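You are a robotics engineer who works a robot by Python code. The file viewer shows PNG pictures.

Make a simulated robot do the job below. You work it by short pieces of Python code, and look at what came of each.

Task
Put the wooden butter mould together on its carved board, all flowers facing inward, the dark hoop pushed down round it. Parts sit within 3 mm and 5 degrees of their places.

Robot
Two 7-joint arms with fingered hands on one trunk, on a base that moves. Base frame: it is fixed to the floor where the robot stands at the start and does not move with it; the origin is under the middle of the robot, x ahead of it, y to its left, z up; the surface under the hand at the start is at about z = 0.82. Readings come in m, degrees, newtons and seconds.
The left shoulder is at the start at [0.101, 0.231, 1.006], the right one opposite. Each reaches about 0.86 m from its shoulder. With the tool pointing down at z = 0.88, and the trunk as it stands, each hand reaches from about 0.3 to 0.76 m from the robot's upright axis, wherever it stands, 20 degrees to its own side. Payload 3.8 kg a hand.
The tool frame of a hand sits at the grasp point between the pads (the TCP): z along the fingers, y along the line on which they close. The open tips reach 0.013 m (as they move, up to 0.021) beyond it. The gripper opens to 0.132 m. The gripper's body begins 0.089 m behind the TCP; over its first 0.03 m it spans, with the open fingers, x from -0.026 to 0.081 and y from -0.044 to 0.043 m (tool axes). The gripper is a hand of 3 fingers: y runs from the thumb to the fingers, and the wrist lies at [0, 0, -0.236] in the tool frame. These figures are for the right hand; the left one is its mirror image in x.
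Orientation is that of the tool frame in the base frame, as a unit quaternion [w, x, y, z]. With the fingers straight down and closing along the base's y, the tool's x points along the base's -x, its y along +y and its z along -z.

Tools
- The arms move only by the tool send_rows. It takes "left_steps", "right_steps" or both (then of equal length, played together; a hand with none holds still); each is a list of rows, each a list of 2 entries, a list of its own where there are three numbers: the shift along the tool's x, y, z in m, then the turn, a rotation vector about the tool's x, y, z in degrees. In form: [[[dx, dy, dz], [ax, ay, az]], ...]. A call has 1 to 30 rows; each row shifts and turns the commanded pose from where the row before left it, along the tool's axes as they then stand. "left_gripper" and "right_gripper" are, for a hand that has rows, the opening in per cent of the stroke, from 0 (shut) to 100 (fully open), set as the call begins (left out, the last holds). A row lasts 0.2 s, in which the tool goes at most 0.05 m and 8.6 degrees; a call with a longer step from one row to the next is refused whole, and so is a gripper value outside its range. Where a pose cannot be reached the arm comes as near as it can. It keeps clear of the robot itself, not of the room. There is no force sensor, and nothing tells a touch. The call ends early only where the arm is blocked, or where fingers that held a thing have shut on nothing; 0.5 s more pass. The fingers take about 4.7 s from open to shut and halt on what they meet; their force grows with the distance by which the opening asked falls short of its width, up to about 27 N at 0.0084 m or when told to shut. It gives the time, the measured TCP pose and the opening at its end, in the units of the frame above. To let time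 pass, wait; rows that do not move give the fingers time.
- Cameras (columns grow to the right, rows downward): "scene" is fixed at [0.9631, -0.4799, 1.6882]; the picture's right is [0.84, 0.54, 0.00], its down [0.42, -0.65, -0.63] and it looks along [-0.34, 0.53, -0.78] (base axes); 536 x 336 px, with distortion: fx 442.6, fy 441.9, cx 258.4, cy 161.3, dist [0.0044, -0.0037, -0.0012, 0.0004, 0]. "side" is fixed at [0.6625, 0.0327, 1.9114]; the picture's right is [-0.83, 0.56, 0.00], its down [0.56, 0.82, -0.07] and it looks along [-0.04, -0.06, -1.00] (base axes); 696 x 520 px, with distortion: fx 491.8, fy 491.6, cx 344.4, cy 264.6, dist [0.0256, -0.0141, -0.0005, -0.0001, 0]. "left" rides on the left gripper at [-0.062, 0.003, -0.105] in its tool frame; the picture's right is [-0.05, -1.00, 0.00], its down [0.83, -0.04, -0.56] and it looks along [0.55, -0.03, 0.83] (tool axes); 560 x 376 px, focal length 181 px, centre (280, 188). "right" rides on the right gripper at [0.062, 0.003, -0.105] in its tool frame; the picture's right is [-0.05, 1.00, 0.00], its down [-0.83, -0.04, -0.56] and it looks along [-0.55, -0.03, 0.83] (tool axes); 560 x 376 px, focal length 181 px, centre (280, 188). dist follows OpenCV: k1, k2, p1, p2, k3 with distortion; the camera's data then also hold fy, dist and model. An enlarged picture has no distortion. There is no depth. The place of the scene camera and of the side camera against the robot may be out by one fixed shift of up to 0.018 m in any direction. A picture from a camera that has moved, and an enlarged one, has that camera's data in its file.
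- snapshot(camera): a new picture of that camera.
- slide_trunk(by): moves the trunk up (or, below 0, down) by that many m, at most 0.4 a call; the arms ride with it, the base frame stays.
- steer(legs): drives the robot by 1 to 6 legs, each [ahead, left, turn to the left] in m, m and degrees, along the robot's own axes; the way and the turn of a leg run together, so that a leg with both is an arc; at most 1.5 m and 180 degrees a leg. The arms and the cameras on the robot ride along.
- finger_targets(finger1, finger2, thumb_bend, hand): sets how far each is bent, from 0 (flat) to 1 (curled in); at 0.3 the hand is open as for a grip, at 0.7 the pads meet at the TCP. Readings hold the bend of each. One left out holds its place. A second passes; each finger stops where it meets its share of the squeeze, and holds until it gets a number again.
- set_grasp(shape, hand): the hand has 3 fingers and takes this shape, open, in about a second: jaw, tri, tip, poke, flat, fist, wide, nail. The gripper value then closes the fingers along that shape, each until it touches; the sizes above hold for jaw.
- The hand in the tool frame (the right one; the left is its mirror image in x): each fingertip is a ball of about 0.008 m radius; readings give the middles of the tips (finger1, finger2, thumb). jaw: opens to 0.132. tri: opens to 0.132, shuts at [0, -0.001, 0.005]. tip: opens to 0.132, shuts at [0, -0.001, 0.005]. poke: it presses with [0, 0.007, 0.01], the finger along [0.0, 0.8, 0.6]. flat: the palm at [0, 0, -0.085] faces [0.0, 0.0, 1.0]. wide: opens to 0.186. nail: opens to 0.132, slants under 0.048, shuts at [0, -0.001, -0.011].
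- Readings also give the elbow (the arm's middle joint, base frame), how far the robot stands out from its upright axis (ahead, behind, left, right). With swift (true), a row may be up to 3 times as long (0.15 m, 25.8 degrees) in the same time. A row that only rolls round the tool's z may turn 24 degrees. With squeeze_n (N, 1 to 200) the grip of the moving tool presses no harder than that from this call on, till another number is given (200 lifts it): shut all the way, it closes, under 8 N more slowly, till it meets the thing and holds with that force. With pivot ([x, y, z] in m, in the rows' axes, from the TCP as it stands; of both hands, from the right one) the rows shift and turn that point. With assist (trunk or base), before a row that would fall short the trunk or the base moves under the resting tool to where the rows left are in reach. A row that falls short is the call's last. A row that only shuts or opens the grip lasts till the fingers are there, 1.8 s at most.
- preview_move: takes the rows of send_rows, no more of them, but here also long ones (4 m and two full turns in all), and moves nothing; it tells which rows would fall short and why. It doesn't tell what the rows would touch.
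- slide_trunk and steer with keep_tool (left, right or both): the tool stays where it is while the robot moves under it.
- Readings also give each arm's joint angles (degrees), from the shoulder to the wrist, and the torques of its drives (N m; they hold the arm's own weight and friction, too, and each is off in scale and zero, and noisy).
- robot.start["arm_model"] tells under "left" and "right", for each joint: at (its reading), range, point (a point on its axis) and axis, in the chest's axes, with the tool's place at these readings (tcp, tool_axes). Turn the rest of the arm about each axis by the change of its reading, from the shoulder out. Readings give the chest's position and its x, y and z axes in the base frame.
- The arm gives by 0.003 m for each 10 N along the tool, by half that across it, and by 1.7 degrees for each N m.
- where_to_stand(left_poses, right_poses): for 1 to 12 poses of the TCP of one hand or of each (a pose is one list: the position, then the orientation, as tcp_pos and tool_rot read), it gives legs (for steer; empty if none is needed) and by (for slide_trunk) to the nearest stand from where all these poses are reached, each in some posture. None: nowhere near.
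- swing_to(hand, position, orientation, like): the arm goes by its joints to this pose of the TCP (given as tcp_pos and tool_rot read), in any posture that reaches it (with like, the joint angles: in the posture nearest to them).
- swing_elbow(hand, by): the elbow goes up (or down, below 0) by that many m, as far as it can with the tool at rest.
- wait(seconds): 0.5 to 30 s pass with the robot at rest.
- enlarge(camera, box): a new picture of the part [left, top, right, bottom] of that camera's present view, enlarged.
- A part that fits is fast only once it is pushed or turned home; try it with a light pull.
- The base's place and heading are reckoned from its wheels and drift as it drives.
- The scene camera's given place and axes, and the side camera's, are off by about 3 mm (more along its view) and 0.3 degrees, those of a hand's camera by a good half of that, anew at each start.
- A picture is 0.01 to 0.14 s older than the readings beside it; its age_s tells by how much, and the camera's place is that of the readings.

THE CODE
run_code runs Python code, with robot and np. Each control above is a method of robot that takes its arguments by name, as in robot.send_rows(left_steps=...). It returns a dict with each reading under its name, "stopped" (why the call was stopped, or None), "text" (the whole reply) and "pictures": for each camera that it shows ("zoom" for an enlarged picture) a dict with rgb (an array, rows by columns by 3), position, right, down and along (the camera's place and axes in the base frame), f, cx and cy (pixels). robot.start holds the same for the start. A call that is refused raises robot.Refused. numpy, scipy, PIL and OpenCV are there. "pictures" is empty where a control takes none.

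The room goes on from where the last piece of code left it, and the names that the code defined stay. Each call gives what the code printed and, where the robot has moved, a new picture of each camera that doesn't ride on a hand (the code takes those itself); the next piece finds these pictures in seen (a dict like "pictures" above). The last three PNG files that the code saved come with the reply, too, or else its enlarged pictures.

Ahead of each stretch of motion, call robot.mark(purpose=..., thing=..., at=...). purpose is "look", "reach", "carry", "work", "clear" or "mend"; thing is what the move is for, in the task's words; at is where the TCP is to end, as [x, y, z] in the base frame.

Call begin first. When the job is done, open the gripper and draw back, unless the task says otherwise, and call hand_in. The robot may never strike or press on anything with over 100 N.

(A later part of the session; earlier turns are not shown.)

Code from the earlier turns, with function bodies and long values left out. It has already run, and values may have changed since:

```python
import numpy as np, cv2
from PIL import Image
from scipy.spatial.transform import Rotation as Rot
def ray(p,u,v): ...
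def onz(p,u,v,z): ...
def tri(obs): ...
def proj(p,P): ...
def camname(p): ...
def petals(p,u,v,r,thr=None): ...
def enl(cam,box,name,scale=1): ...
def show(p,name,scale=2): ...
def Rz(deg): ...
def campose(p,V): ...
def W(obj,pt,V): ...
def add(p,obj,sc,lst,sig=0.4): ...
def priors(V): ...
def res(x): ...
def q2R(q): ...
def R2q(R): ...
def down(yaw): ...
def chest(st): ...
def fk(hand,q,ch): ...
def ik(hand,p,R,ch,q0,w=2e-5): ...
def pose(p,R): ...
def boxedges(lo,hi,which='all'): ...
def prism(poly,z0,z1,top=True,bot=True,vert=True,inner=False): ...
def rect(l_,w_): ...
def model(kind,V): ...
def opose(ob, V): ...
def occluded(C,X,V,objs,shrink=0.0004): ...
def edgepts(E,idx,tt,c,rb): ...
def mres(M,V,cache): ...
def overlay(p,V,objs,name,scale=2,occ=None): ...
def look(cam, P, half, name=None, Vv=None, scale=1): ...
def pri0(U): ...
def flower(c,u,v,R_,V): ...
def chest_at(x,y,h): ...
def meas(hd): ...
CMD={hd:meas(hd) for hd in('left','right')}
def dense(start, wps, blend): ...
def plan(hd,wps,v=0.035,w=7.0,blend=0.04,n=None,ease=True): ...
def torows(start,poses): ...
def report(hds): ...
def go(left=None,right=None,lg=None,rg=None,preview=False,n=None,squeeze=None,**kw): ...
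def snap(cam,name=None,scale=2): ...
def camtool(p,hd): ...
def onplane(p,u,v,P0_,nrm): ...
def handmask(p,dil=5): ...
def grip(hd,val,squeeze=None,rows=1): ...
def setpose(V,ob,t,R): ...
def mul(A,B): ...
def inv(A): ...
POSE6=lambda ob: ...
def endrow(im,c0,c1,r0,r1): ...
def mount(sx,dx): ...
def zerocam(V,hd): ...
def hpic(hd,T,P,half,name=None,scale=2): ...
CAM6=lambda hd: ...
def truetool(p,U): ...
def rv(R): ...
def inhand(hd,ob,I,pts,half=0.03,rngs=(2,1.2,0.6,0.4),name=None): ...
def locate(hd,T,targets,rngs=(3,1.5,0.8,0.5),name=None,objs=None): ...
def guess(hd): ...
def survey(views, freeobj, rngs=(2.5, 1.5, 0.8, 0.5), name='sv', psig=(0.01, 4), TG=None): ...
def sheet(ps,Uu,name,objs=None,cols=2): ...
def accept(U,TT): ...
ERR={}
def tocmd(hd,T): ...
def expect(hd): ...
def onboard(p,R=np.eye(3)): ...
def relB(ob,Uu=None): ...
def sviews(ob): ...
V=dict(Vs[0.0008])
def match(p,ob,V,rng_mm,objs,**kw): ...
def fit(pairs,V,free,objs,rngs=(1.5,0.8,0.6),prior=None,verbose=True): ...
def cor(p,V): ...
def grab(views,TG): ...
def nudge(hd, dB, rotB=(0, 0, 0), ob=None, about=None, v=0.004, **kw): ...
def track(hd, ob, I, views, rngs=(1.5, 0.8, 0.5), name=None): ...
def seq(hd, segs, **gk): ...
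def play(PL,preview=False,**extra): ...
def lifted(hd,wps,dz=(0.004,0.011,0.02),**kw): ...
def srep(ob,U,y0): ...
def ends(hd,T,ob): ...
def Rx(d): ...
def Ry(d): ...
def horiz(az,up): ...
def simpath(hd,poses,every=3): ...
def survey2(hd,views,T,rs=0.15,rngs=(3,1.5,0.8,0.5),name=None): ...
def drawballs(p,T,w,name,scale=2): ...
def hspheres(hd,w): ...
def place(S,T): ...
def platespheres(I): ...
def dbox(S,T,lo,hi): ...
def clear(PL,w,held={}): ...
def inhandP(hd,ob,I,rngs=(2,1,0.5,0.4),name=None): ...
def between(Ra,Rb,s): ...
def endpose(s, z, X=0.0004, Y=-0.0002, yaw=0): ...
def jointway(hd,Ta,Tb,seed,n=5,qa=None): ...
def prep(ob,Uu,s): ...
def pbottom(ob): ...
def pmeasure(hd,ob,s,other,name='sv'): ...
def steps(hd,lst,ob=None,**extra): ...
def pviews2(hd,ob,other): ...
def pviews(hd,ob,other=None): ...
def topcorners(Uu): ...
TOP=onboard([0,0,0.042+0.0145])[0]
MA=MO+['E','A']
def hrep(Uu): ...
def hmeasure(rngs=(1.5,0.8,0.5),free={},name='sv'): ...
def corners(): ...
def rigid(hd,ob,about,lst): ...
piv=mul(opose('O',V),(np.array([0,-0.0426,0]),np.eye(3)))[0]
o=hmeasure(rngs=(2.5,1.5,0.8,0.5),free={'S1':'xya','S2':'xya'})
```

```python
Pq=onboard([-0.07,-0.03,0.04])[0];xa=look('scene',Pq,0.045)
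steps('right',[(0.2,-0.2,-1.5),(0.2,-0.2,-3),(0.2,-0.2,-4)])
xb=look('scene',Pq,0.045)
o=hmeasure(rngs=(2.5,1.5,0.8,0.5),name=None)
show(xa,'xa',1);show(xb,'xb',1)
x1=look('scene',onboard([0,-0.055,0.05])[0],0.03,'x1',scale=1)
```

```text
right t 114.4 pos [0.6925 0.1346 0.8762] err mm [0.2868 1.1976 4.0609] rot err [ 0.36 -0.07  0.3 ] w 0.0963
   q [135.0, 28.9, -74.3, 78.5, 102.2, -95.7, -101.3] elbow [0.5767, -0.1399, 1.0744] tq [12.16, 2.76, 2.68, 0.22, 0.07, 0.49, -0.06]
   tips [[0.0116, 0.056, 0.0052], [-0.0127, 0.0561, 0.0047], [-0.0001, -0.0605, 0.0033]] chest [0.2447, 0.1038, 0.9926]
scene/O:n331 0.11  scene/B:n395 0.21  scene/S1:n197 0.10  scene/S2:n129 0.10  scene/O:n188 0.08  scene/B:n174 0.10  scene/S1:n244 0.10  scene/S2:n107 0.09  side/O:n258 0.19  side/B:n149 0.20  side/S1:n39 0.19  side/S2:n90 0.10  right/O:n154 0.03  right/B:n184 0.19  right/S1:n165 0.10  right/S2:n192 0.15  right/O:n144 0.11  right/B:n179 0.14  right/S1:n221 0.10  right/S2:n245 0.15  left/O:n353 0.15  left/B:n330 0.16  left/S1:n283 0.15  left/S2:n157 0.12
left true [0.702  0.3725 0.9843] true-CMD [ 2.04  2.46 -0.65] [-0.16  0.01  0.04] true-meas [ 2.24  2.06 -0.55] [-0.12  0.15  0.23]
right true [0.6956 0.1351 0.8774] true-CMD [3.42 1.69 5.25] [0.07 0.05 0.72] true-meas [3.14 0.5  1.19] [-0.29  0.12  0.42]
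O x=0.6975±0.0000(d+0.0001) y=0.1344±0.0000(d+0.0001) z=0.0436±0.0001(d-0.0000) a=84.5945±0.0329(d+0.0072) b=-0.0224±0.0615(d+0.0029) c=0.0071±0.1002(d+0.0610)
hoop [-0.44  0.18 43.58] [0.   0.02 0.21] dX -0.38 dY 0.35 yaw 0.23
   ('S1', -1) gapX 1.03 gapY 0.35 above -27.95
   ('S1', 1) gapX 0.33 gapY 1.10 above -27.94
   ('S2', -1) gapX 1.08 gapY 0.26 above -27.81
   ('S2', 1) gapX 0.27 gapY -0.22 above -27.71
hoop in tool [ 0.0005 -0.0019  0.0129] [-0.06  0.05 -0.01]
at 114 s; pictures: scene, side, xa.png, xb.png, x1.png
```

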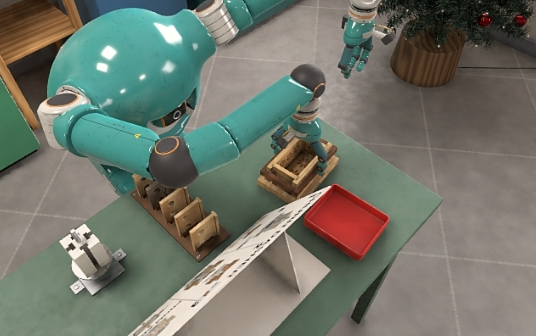

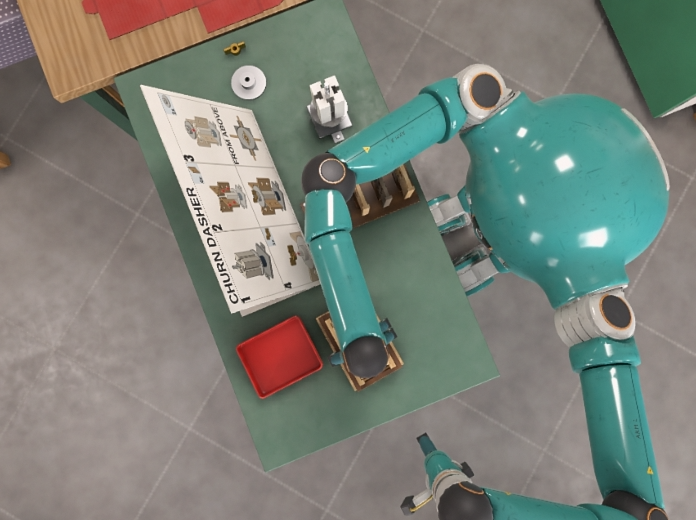

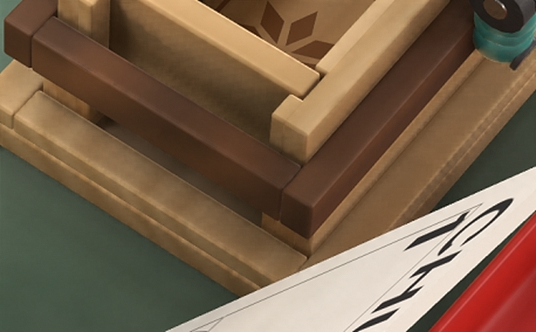

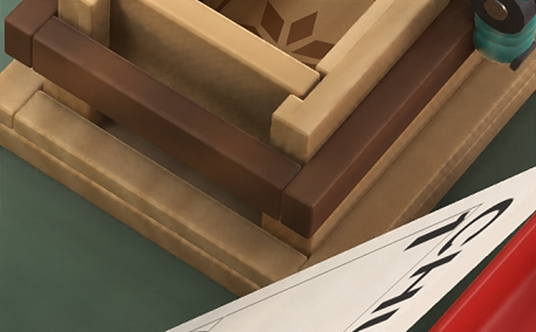

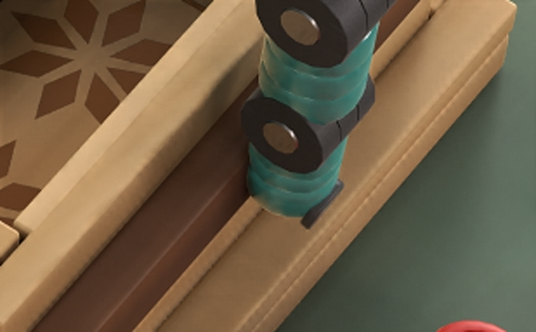

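```python
endp=np.array([0.56,0.06,1.0])
robot.mark(purpose='clear',thing='dark hoop',at=[float(x) for x in endp])
steps('right',[(0,0,2.5),(0,0,4.8)])
grip('right',94)
p0,Rc=CMD['right']
go(right=[(p0+[0,0,0.075],Rc),(endp,Rc)],rg=100,blend=0.03)
V['Hl']=0.0316
fv=[('side','B',(-0.05,0,0.05),0.065,MA+['O']),('side','B',(0.05,0,0.05),0.065,MA+['O']),('scene','B',(-0.05,0,0.05),0.065,MA+['O']),('scene','B',(0.05,0,0.05),0.065,MA+['O']),('left','B',(0,0,0.04),0.11,MA+['O']),('right','B',(0,0,0.04),0.12,MA+['O'])]
U,TT=survey(fv,{ob:'xyzabc' for ob in('S1','S2','E','A','O')}|{'B':'xya'},rngs=(2,1.0,0.7,0.5),TG={h_:expect(h_) for h_ in CMD},psig=(0.002,0.5),name=None)
for ob,T in(('S1',onboard([0,0.03,0.012],Rz(180))),('S2',onboard([0,-0.03,0.012])),('E',endpose(-1,0.012,0,0)),('A',endpose(1,0.012,0,0)),('O',onboard([0,0,0.044]))):
    t,R=opose(ob,U);print(ob,'off mm',np.round((t-T[0])*1000,2),'deg',rv(R@T[1].T))
look('scene',onboard([0,0,0.04])[0],0.1,'fa',scale=2);look('side',onboard([0,0,0.04])[0],0.11,'fb')
p1=hpic('right',TT['right'],onboard([0,0,0.04])[0],0.13);p2=hpic('left',TT['left'],onboard([0,0,0.04])[0],0.13)
Image.fromarray(np.concatenate([p1['rgb'],p2['rgb']],1)).save('fc.png')
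```

```text
right t 114.9 pos [0.6914 0.1347 0.8785] err mm [-0.8132  1.2976  1.5609] rot err [0.29 0.02 0.3 ] w 0.0963
   q [135.1, 29.0, -74.2, 78.5, 102.2, -95.9, -101.3] elbow [0.5767, -0.1399, 1.0744] tq [16.57, 5.02, 5.25, 0.15, 0.24, 0.07, -0.01]
   tips [[0.0116, 0.056, 0.0052], [-0.0127, 0.0561, 0.0047], [-0.0001, -0.0605, 0.0033]] chest [0.2466, 0.1033, 0.9916]
right t 116.3 pos [0.6917 0.1332 0.8754] err mm [-0.5132 -0.2024 -1.5391] rot err [ 0.2  -0.06  0.3 ] w 0.1231
   q [135.0, 29.0, -74.3, 78.8, 102.1, -95.8, -101.1] elbow [0.5767, -0.1429, 1.0744] tq [17.52, 5.83, 5.79, -0.44, 0.25, 0.1, -0.01]
   tips [[0.0119, 0.0704, 0.005], [-0.012, 0.0699, 0.0053], [0.0003, -0.0717, 0.0037]] chest [0.2467, 0.1033, 0.9917]
right t 118.6 pos [0.5621 0.0603 0.9984] err mm [ 2.1  0.3 -1.6] rot err [ 0.04 -0.05  0.46] w 0.1297
   q [144.9, 46.9, -63.7, 105.4, 120.7, -103.6, -84.0] elbow [0.5343, -0.2247, 1.1524] tq [13.07, 3.36, 5.36, -2.02, 0.29, -0.02, -0.08]
   tips [[0.012, 0.0743, 0.006], [-0.0118, 0.0738, 0.0045], [0.0002, -0.0748, 0.0035]] chest [0.2466, 0.1034, 0.9918]
side/B:n364 0.13  side/S1:n260 0.12  side/S2:n150 0.13  side/E:n84 0.14  side/O:n287 0.05  side/B:n254 0.14  side/S1:n169 0.07  side/S2:n215 0.13  side/A:n101 0.13  side/O:n262 0.19  scene/B:n415 0.22  scene/S1:n215 0.10  scene/S2:n165 0.15  scene/E:n72 0.23  scene/A:n38 0.10  scene/O:n409 0.19  scene/B:n184 0.19  scene/S1:n288 0.10  scene/S2:n130 0.14  scene/E:n51 0.16  scene/A:n102 0.07  scene/O:n297 0.17  left/B:n328 0.16  left/S1:n266 0.15  left/S2:n126 0.31  left/E:n59 0.12  left/A:n77 0.38  left/O:n352 0.15  right/B:n436 0.46  right/S1:n171 0.23  right/S2:n121 0.45  right/E:n87 0.38  right/A:n69 1.00  right/O:n391 0.23
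left true [0.7026 0.3723 0.9845] true-CMD [ 2.6   2.32 -0.46] [-0.03 -0.04 -0.04] true-meas [ 3.1   0.62 -0.56] [ 0.01 -0.01  0.14]
right true [0.5618 0.0589 1.0025] true-CMD [ 1.79 -1.11  2.48] [ 0.52 -0.6   0.81] true-meas [-0.31 -1.41  4.08] [ 0.48 -0.55  0.35]
S1 x=0.6675±0.0000(d-0.0000) y=0.1378±0.0001(d+0.0002) z=0.0118±0.0001(d-0.0001) a=-95.6974±0.0271(d-0.0061) b=0.1374±0.0746(d+0.1374) c=0.3526±0.0672(d+0.0798)
S2 x=0.7290±0.0001(d+0.0017) y=0.1321±0.0001(d+0.0001) z=0.0121±0.0001(d+0.0002) a=84.3916±0.0327(d-0.0219) b=-0.0031±0.0883(d-0.0031) c=-1.1686±0.0817(d-1.8009)
E x=0.6914±0.0001(d+0.0001) y=0.0714±0.0000(d+0.0005) z=0.0415±0.0001(d-0.0002) a=174.3723±0.1716(d+0.0056) b=1.4281±0.1549(d+1.4281) c=-0.0777±0.2060(d-0.0777)
A x=0.7039±0.0001(d-0.0010) y=0.1990±0.0001(d-0.0000) z=0.0415±0.0001(d+0.0001) a=-5.5858±0.1817(d+0.1487) b=-0.7658±0.2121(d-0.6108) c=0.2762±0.1952(d+0.4682)
O x=0.6975±0.0000(d-0.0000) y=0.1344±0.0000(d-0.0000) z=0.0438±0.0001(d+0.0002) a=84.5466±0.0315(d-0.0479) b=0.0063±0.0723(d+0.0287) c=-0.2283±0.1109(d-0.2354)
B x=0.6977±0.0000(d-0.0000) y=0.1349±0.0000(d+0.0001) a=84.3738±0.0322(d-0.0134)
S1 off mm [-0.34 -0.03 -0.24] deg [ 0.14  0.35 -0.08]
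S2 off mm [1.47 0.18 0.09] deg [-0.   -1.17  0.  ]
E off mm [ 0.04  1.03 -0.5 ] deg [ 1.43 -0.08 -0.01]
A off mm [-0.1  -0.27 -0.46] deg [-0.77  0.28  0.03]
O off mm [-0.23 -0.43 -0.18] deg [ 0.01 -0.23  0.16]
at 119 s; pictures: scene, side, fa.png, fb.png, fc.png
```

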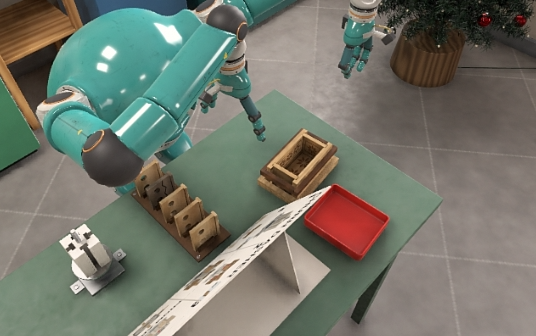

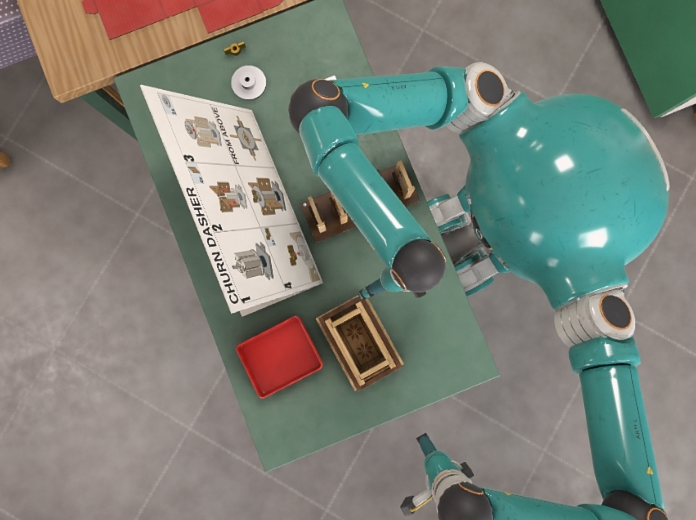

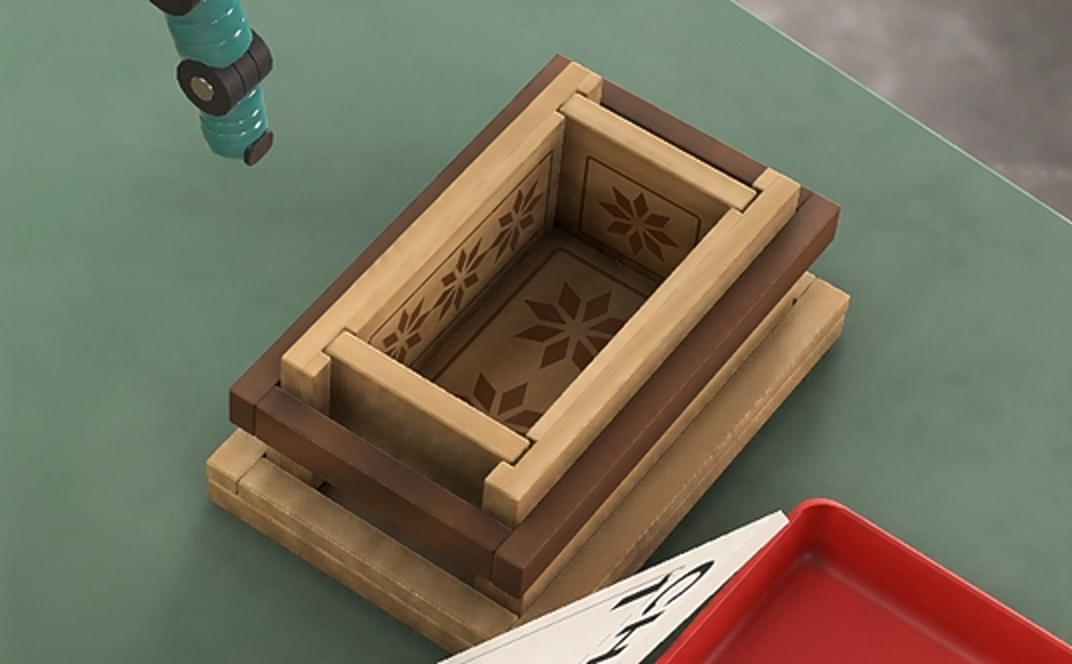

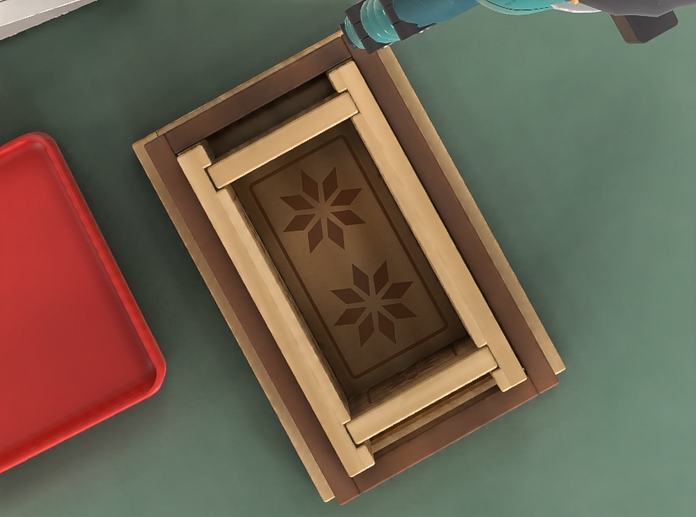

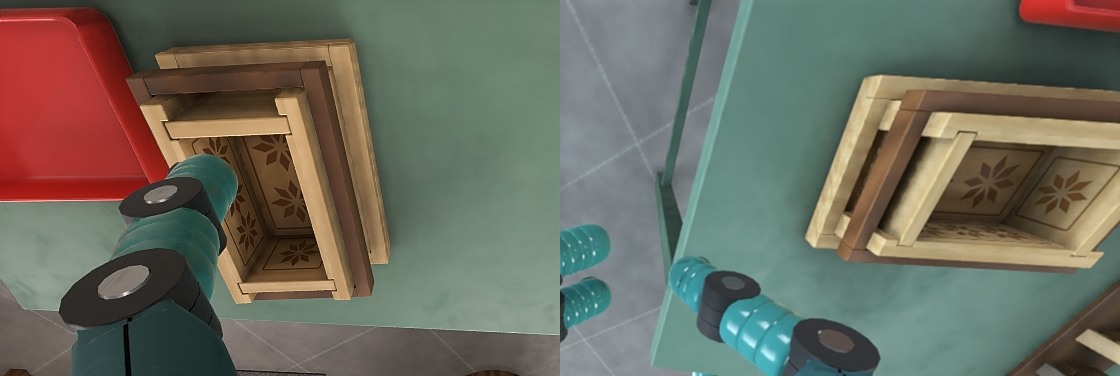

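Request:
hand_in()

```text
Handed in.
```

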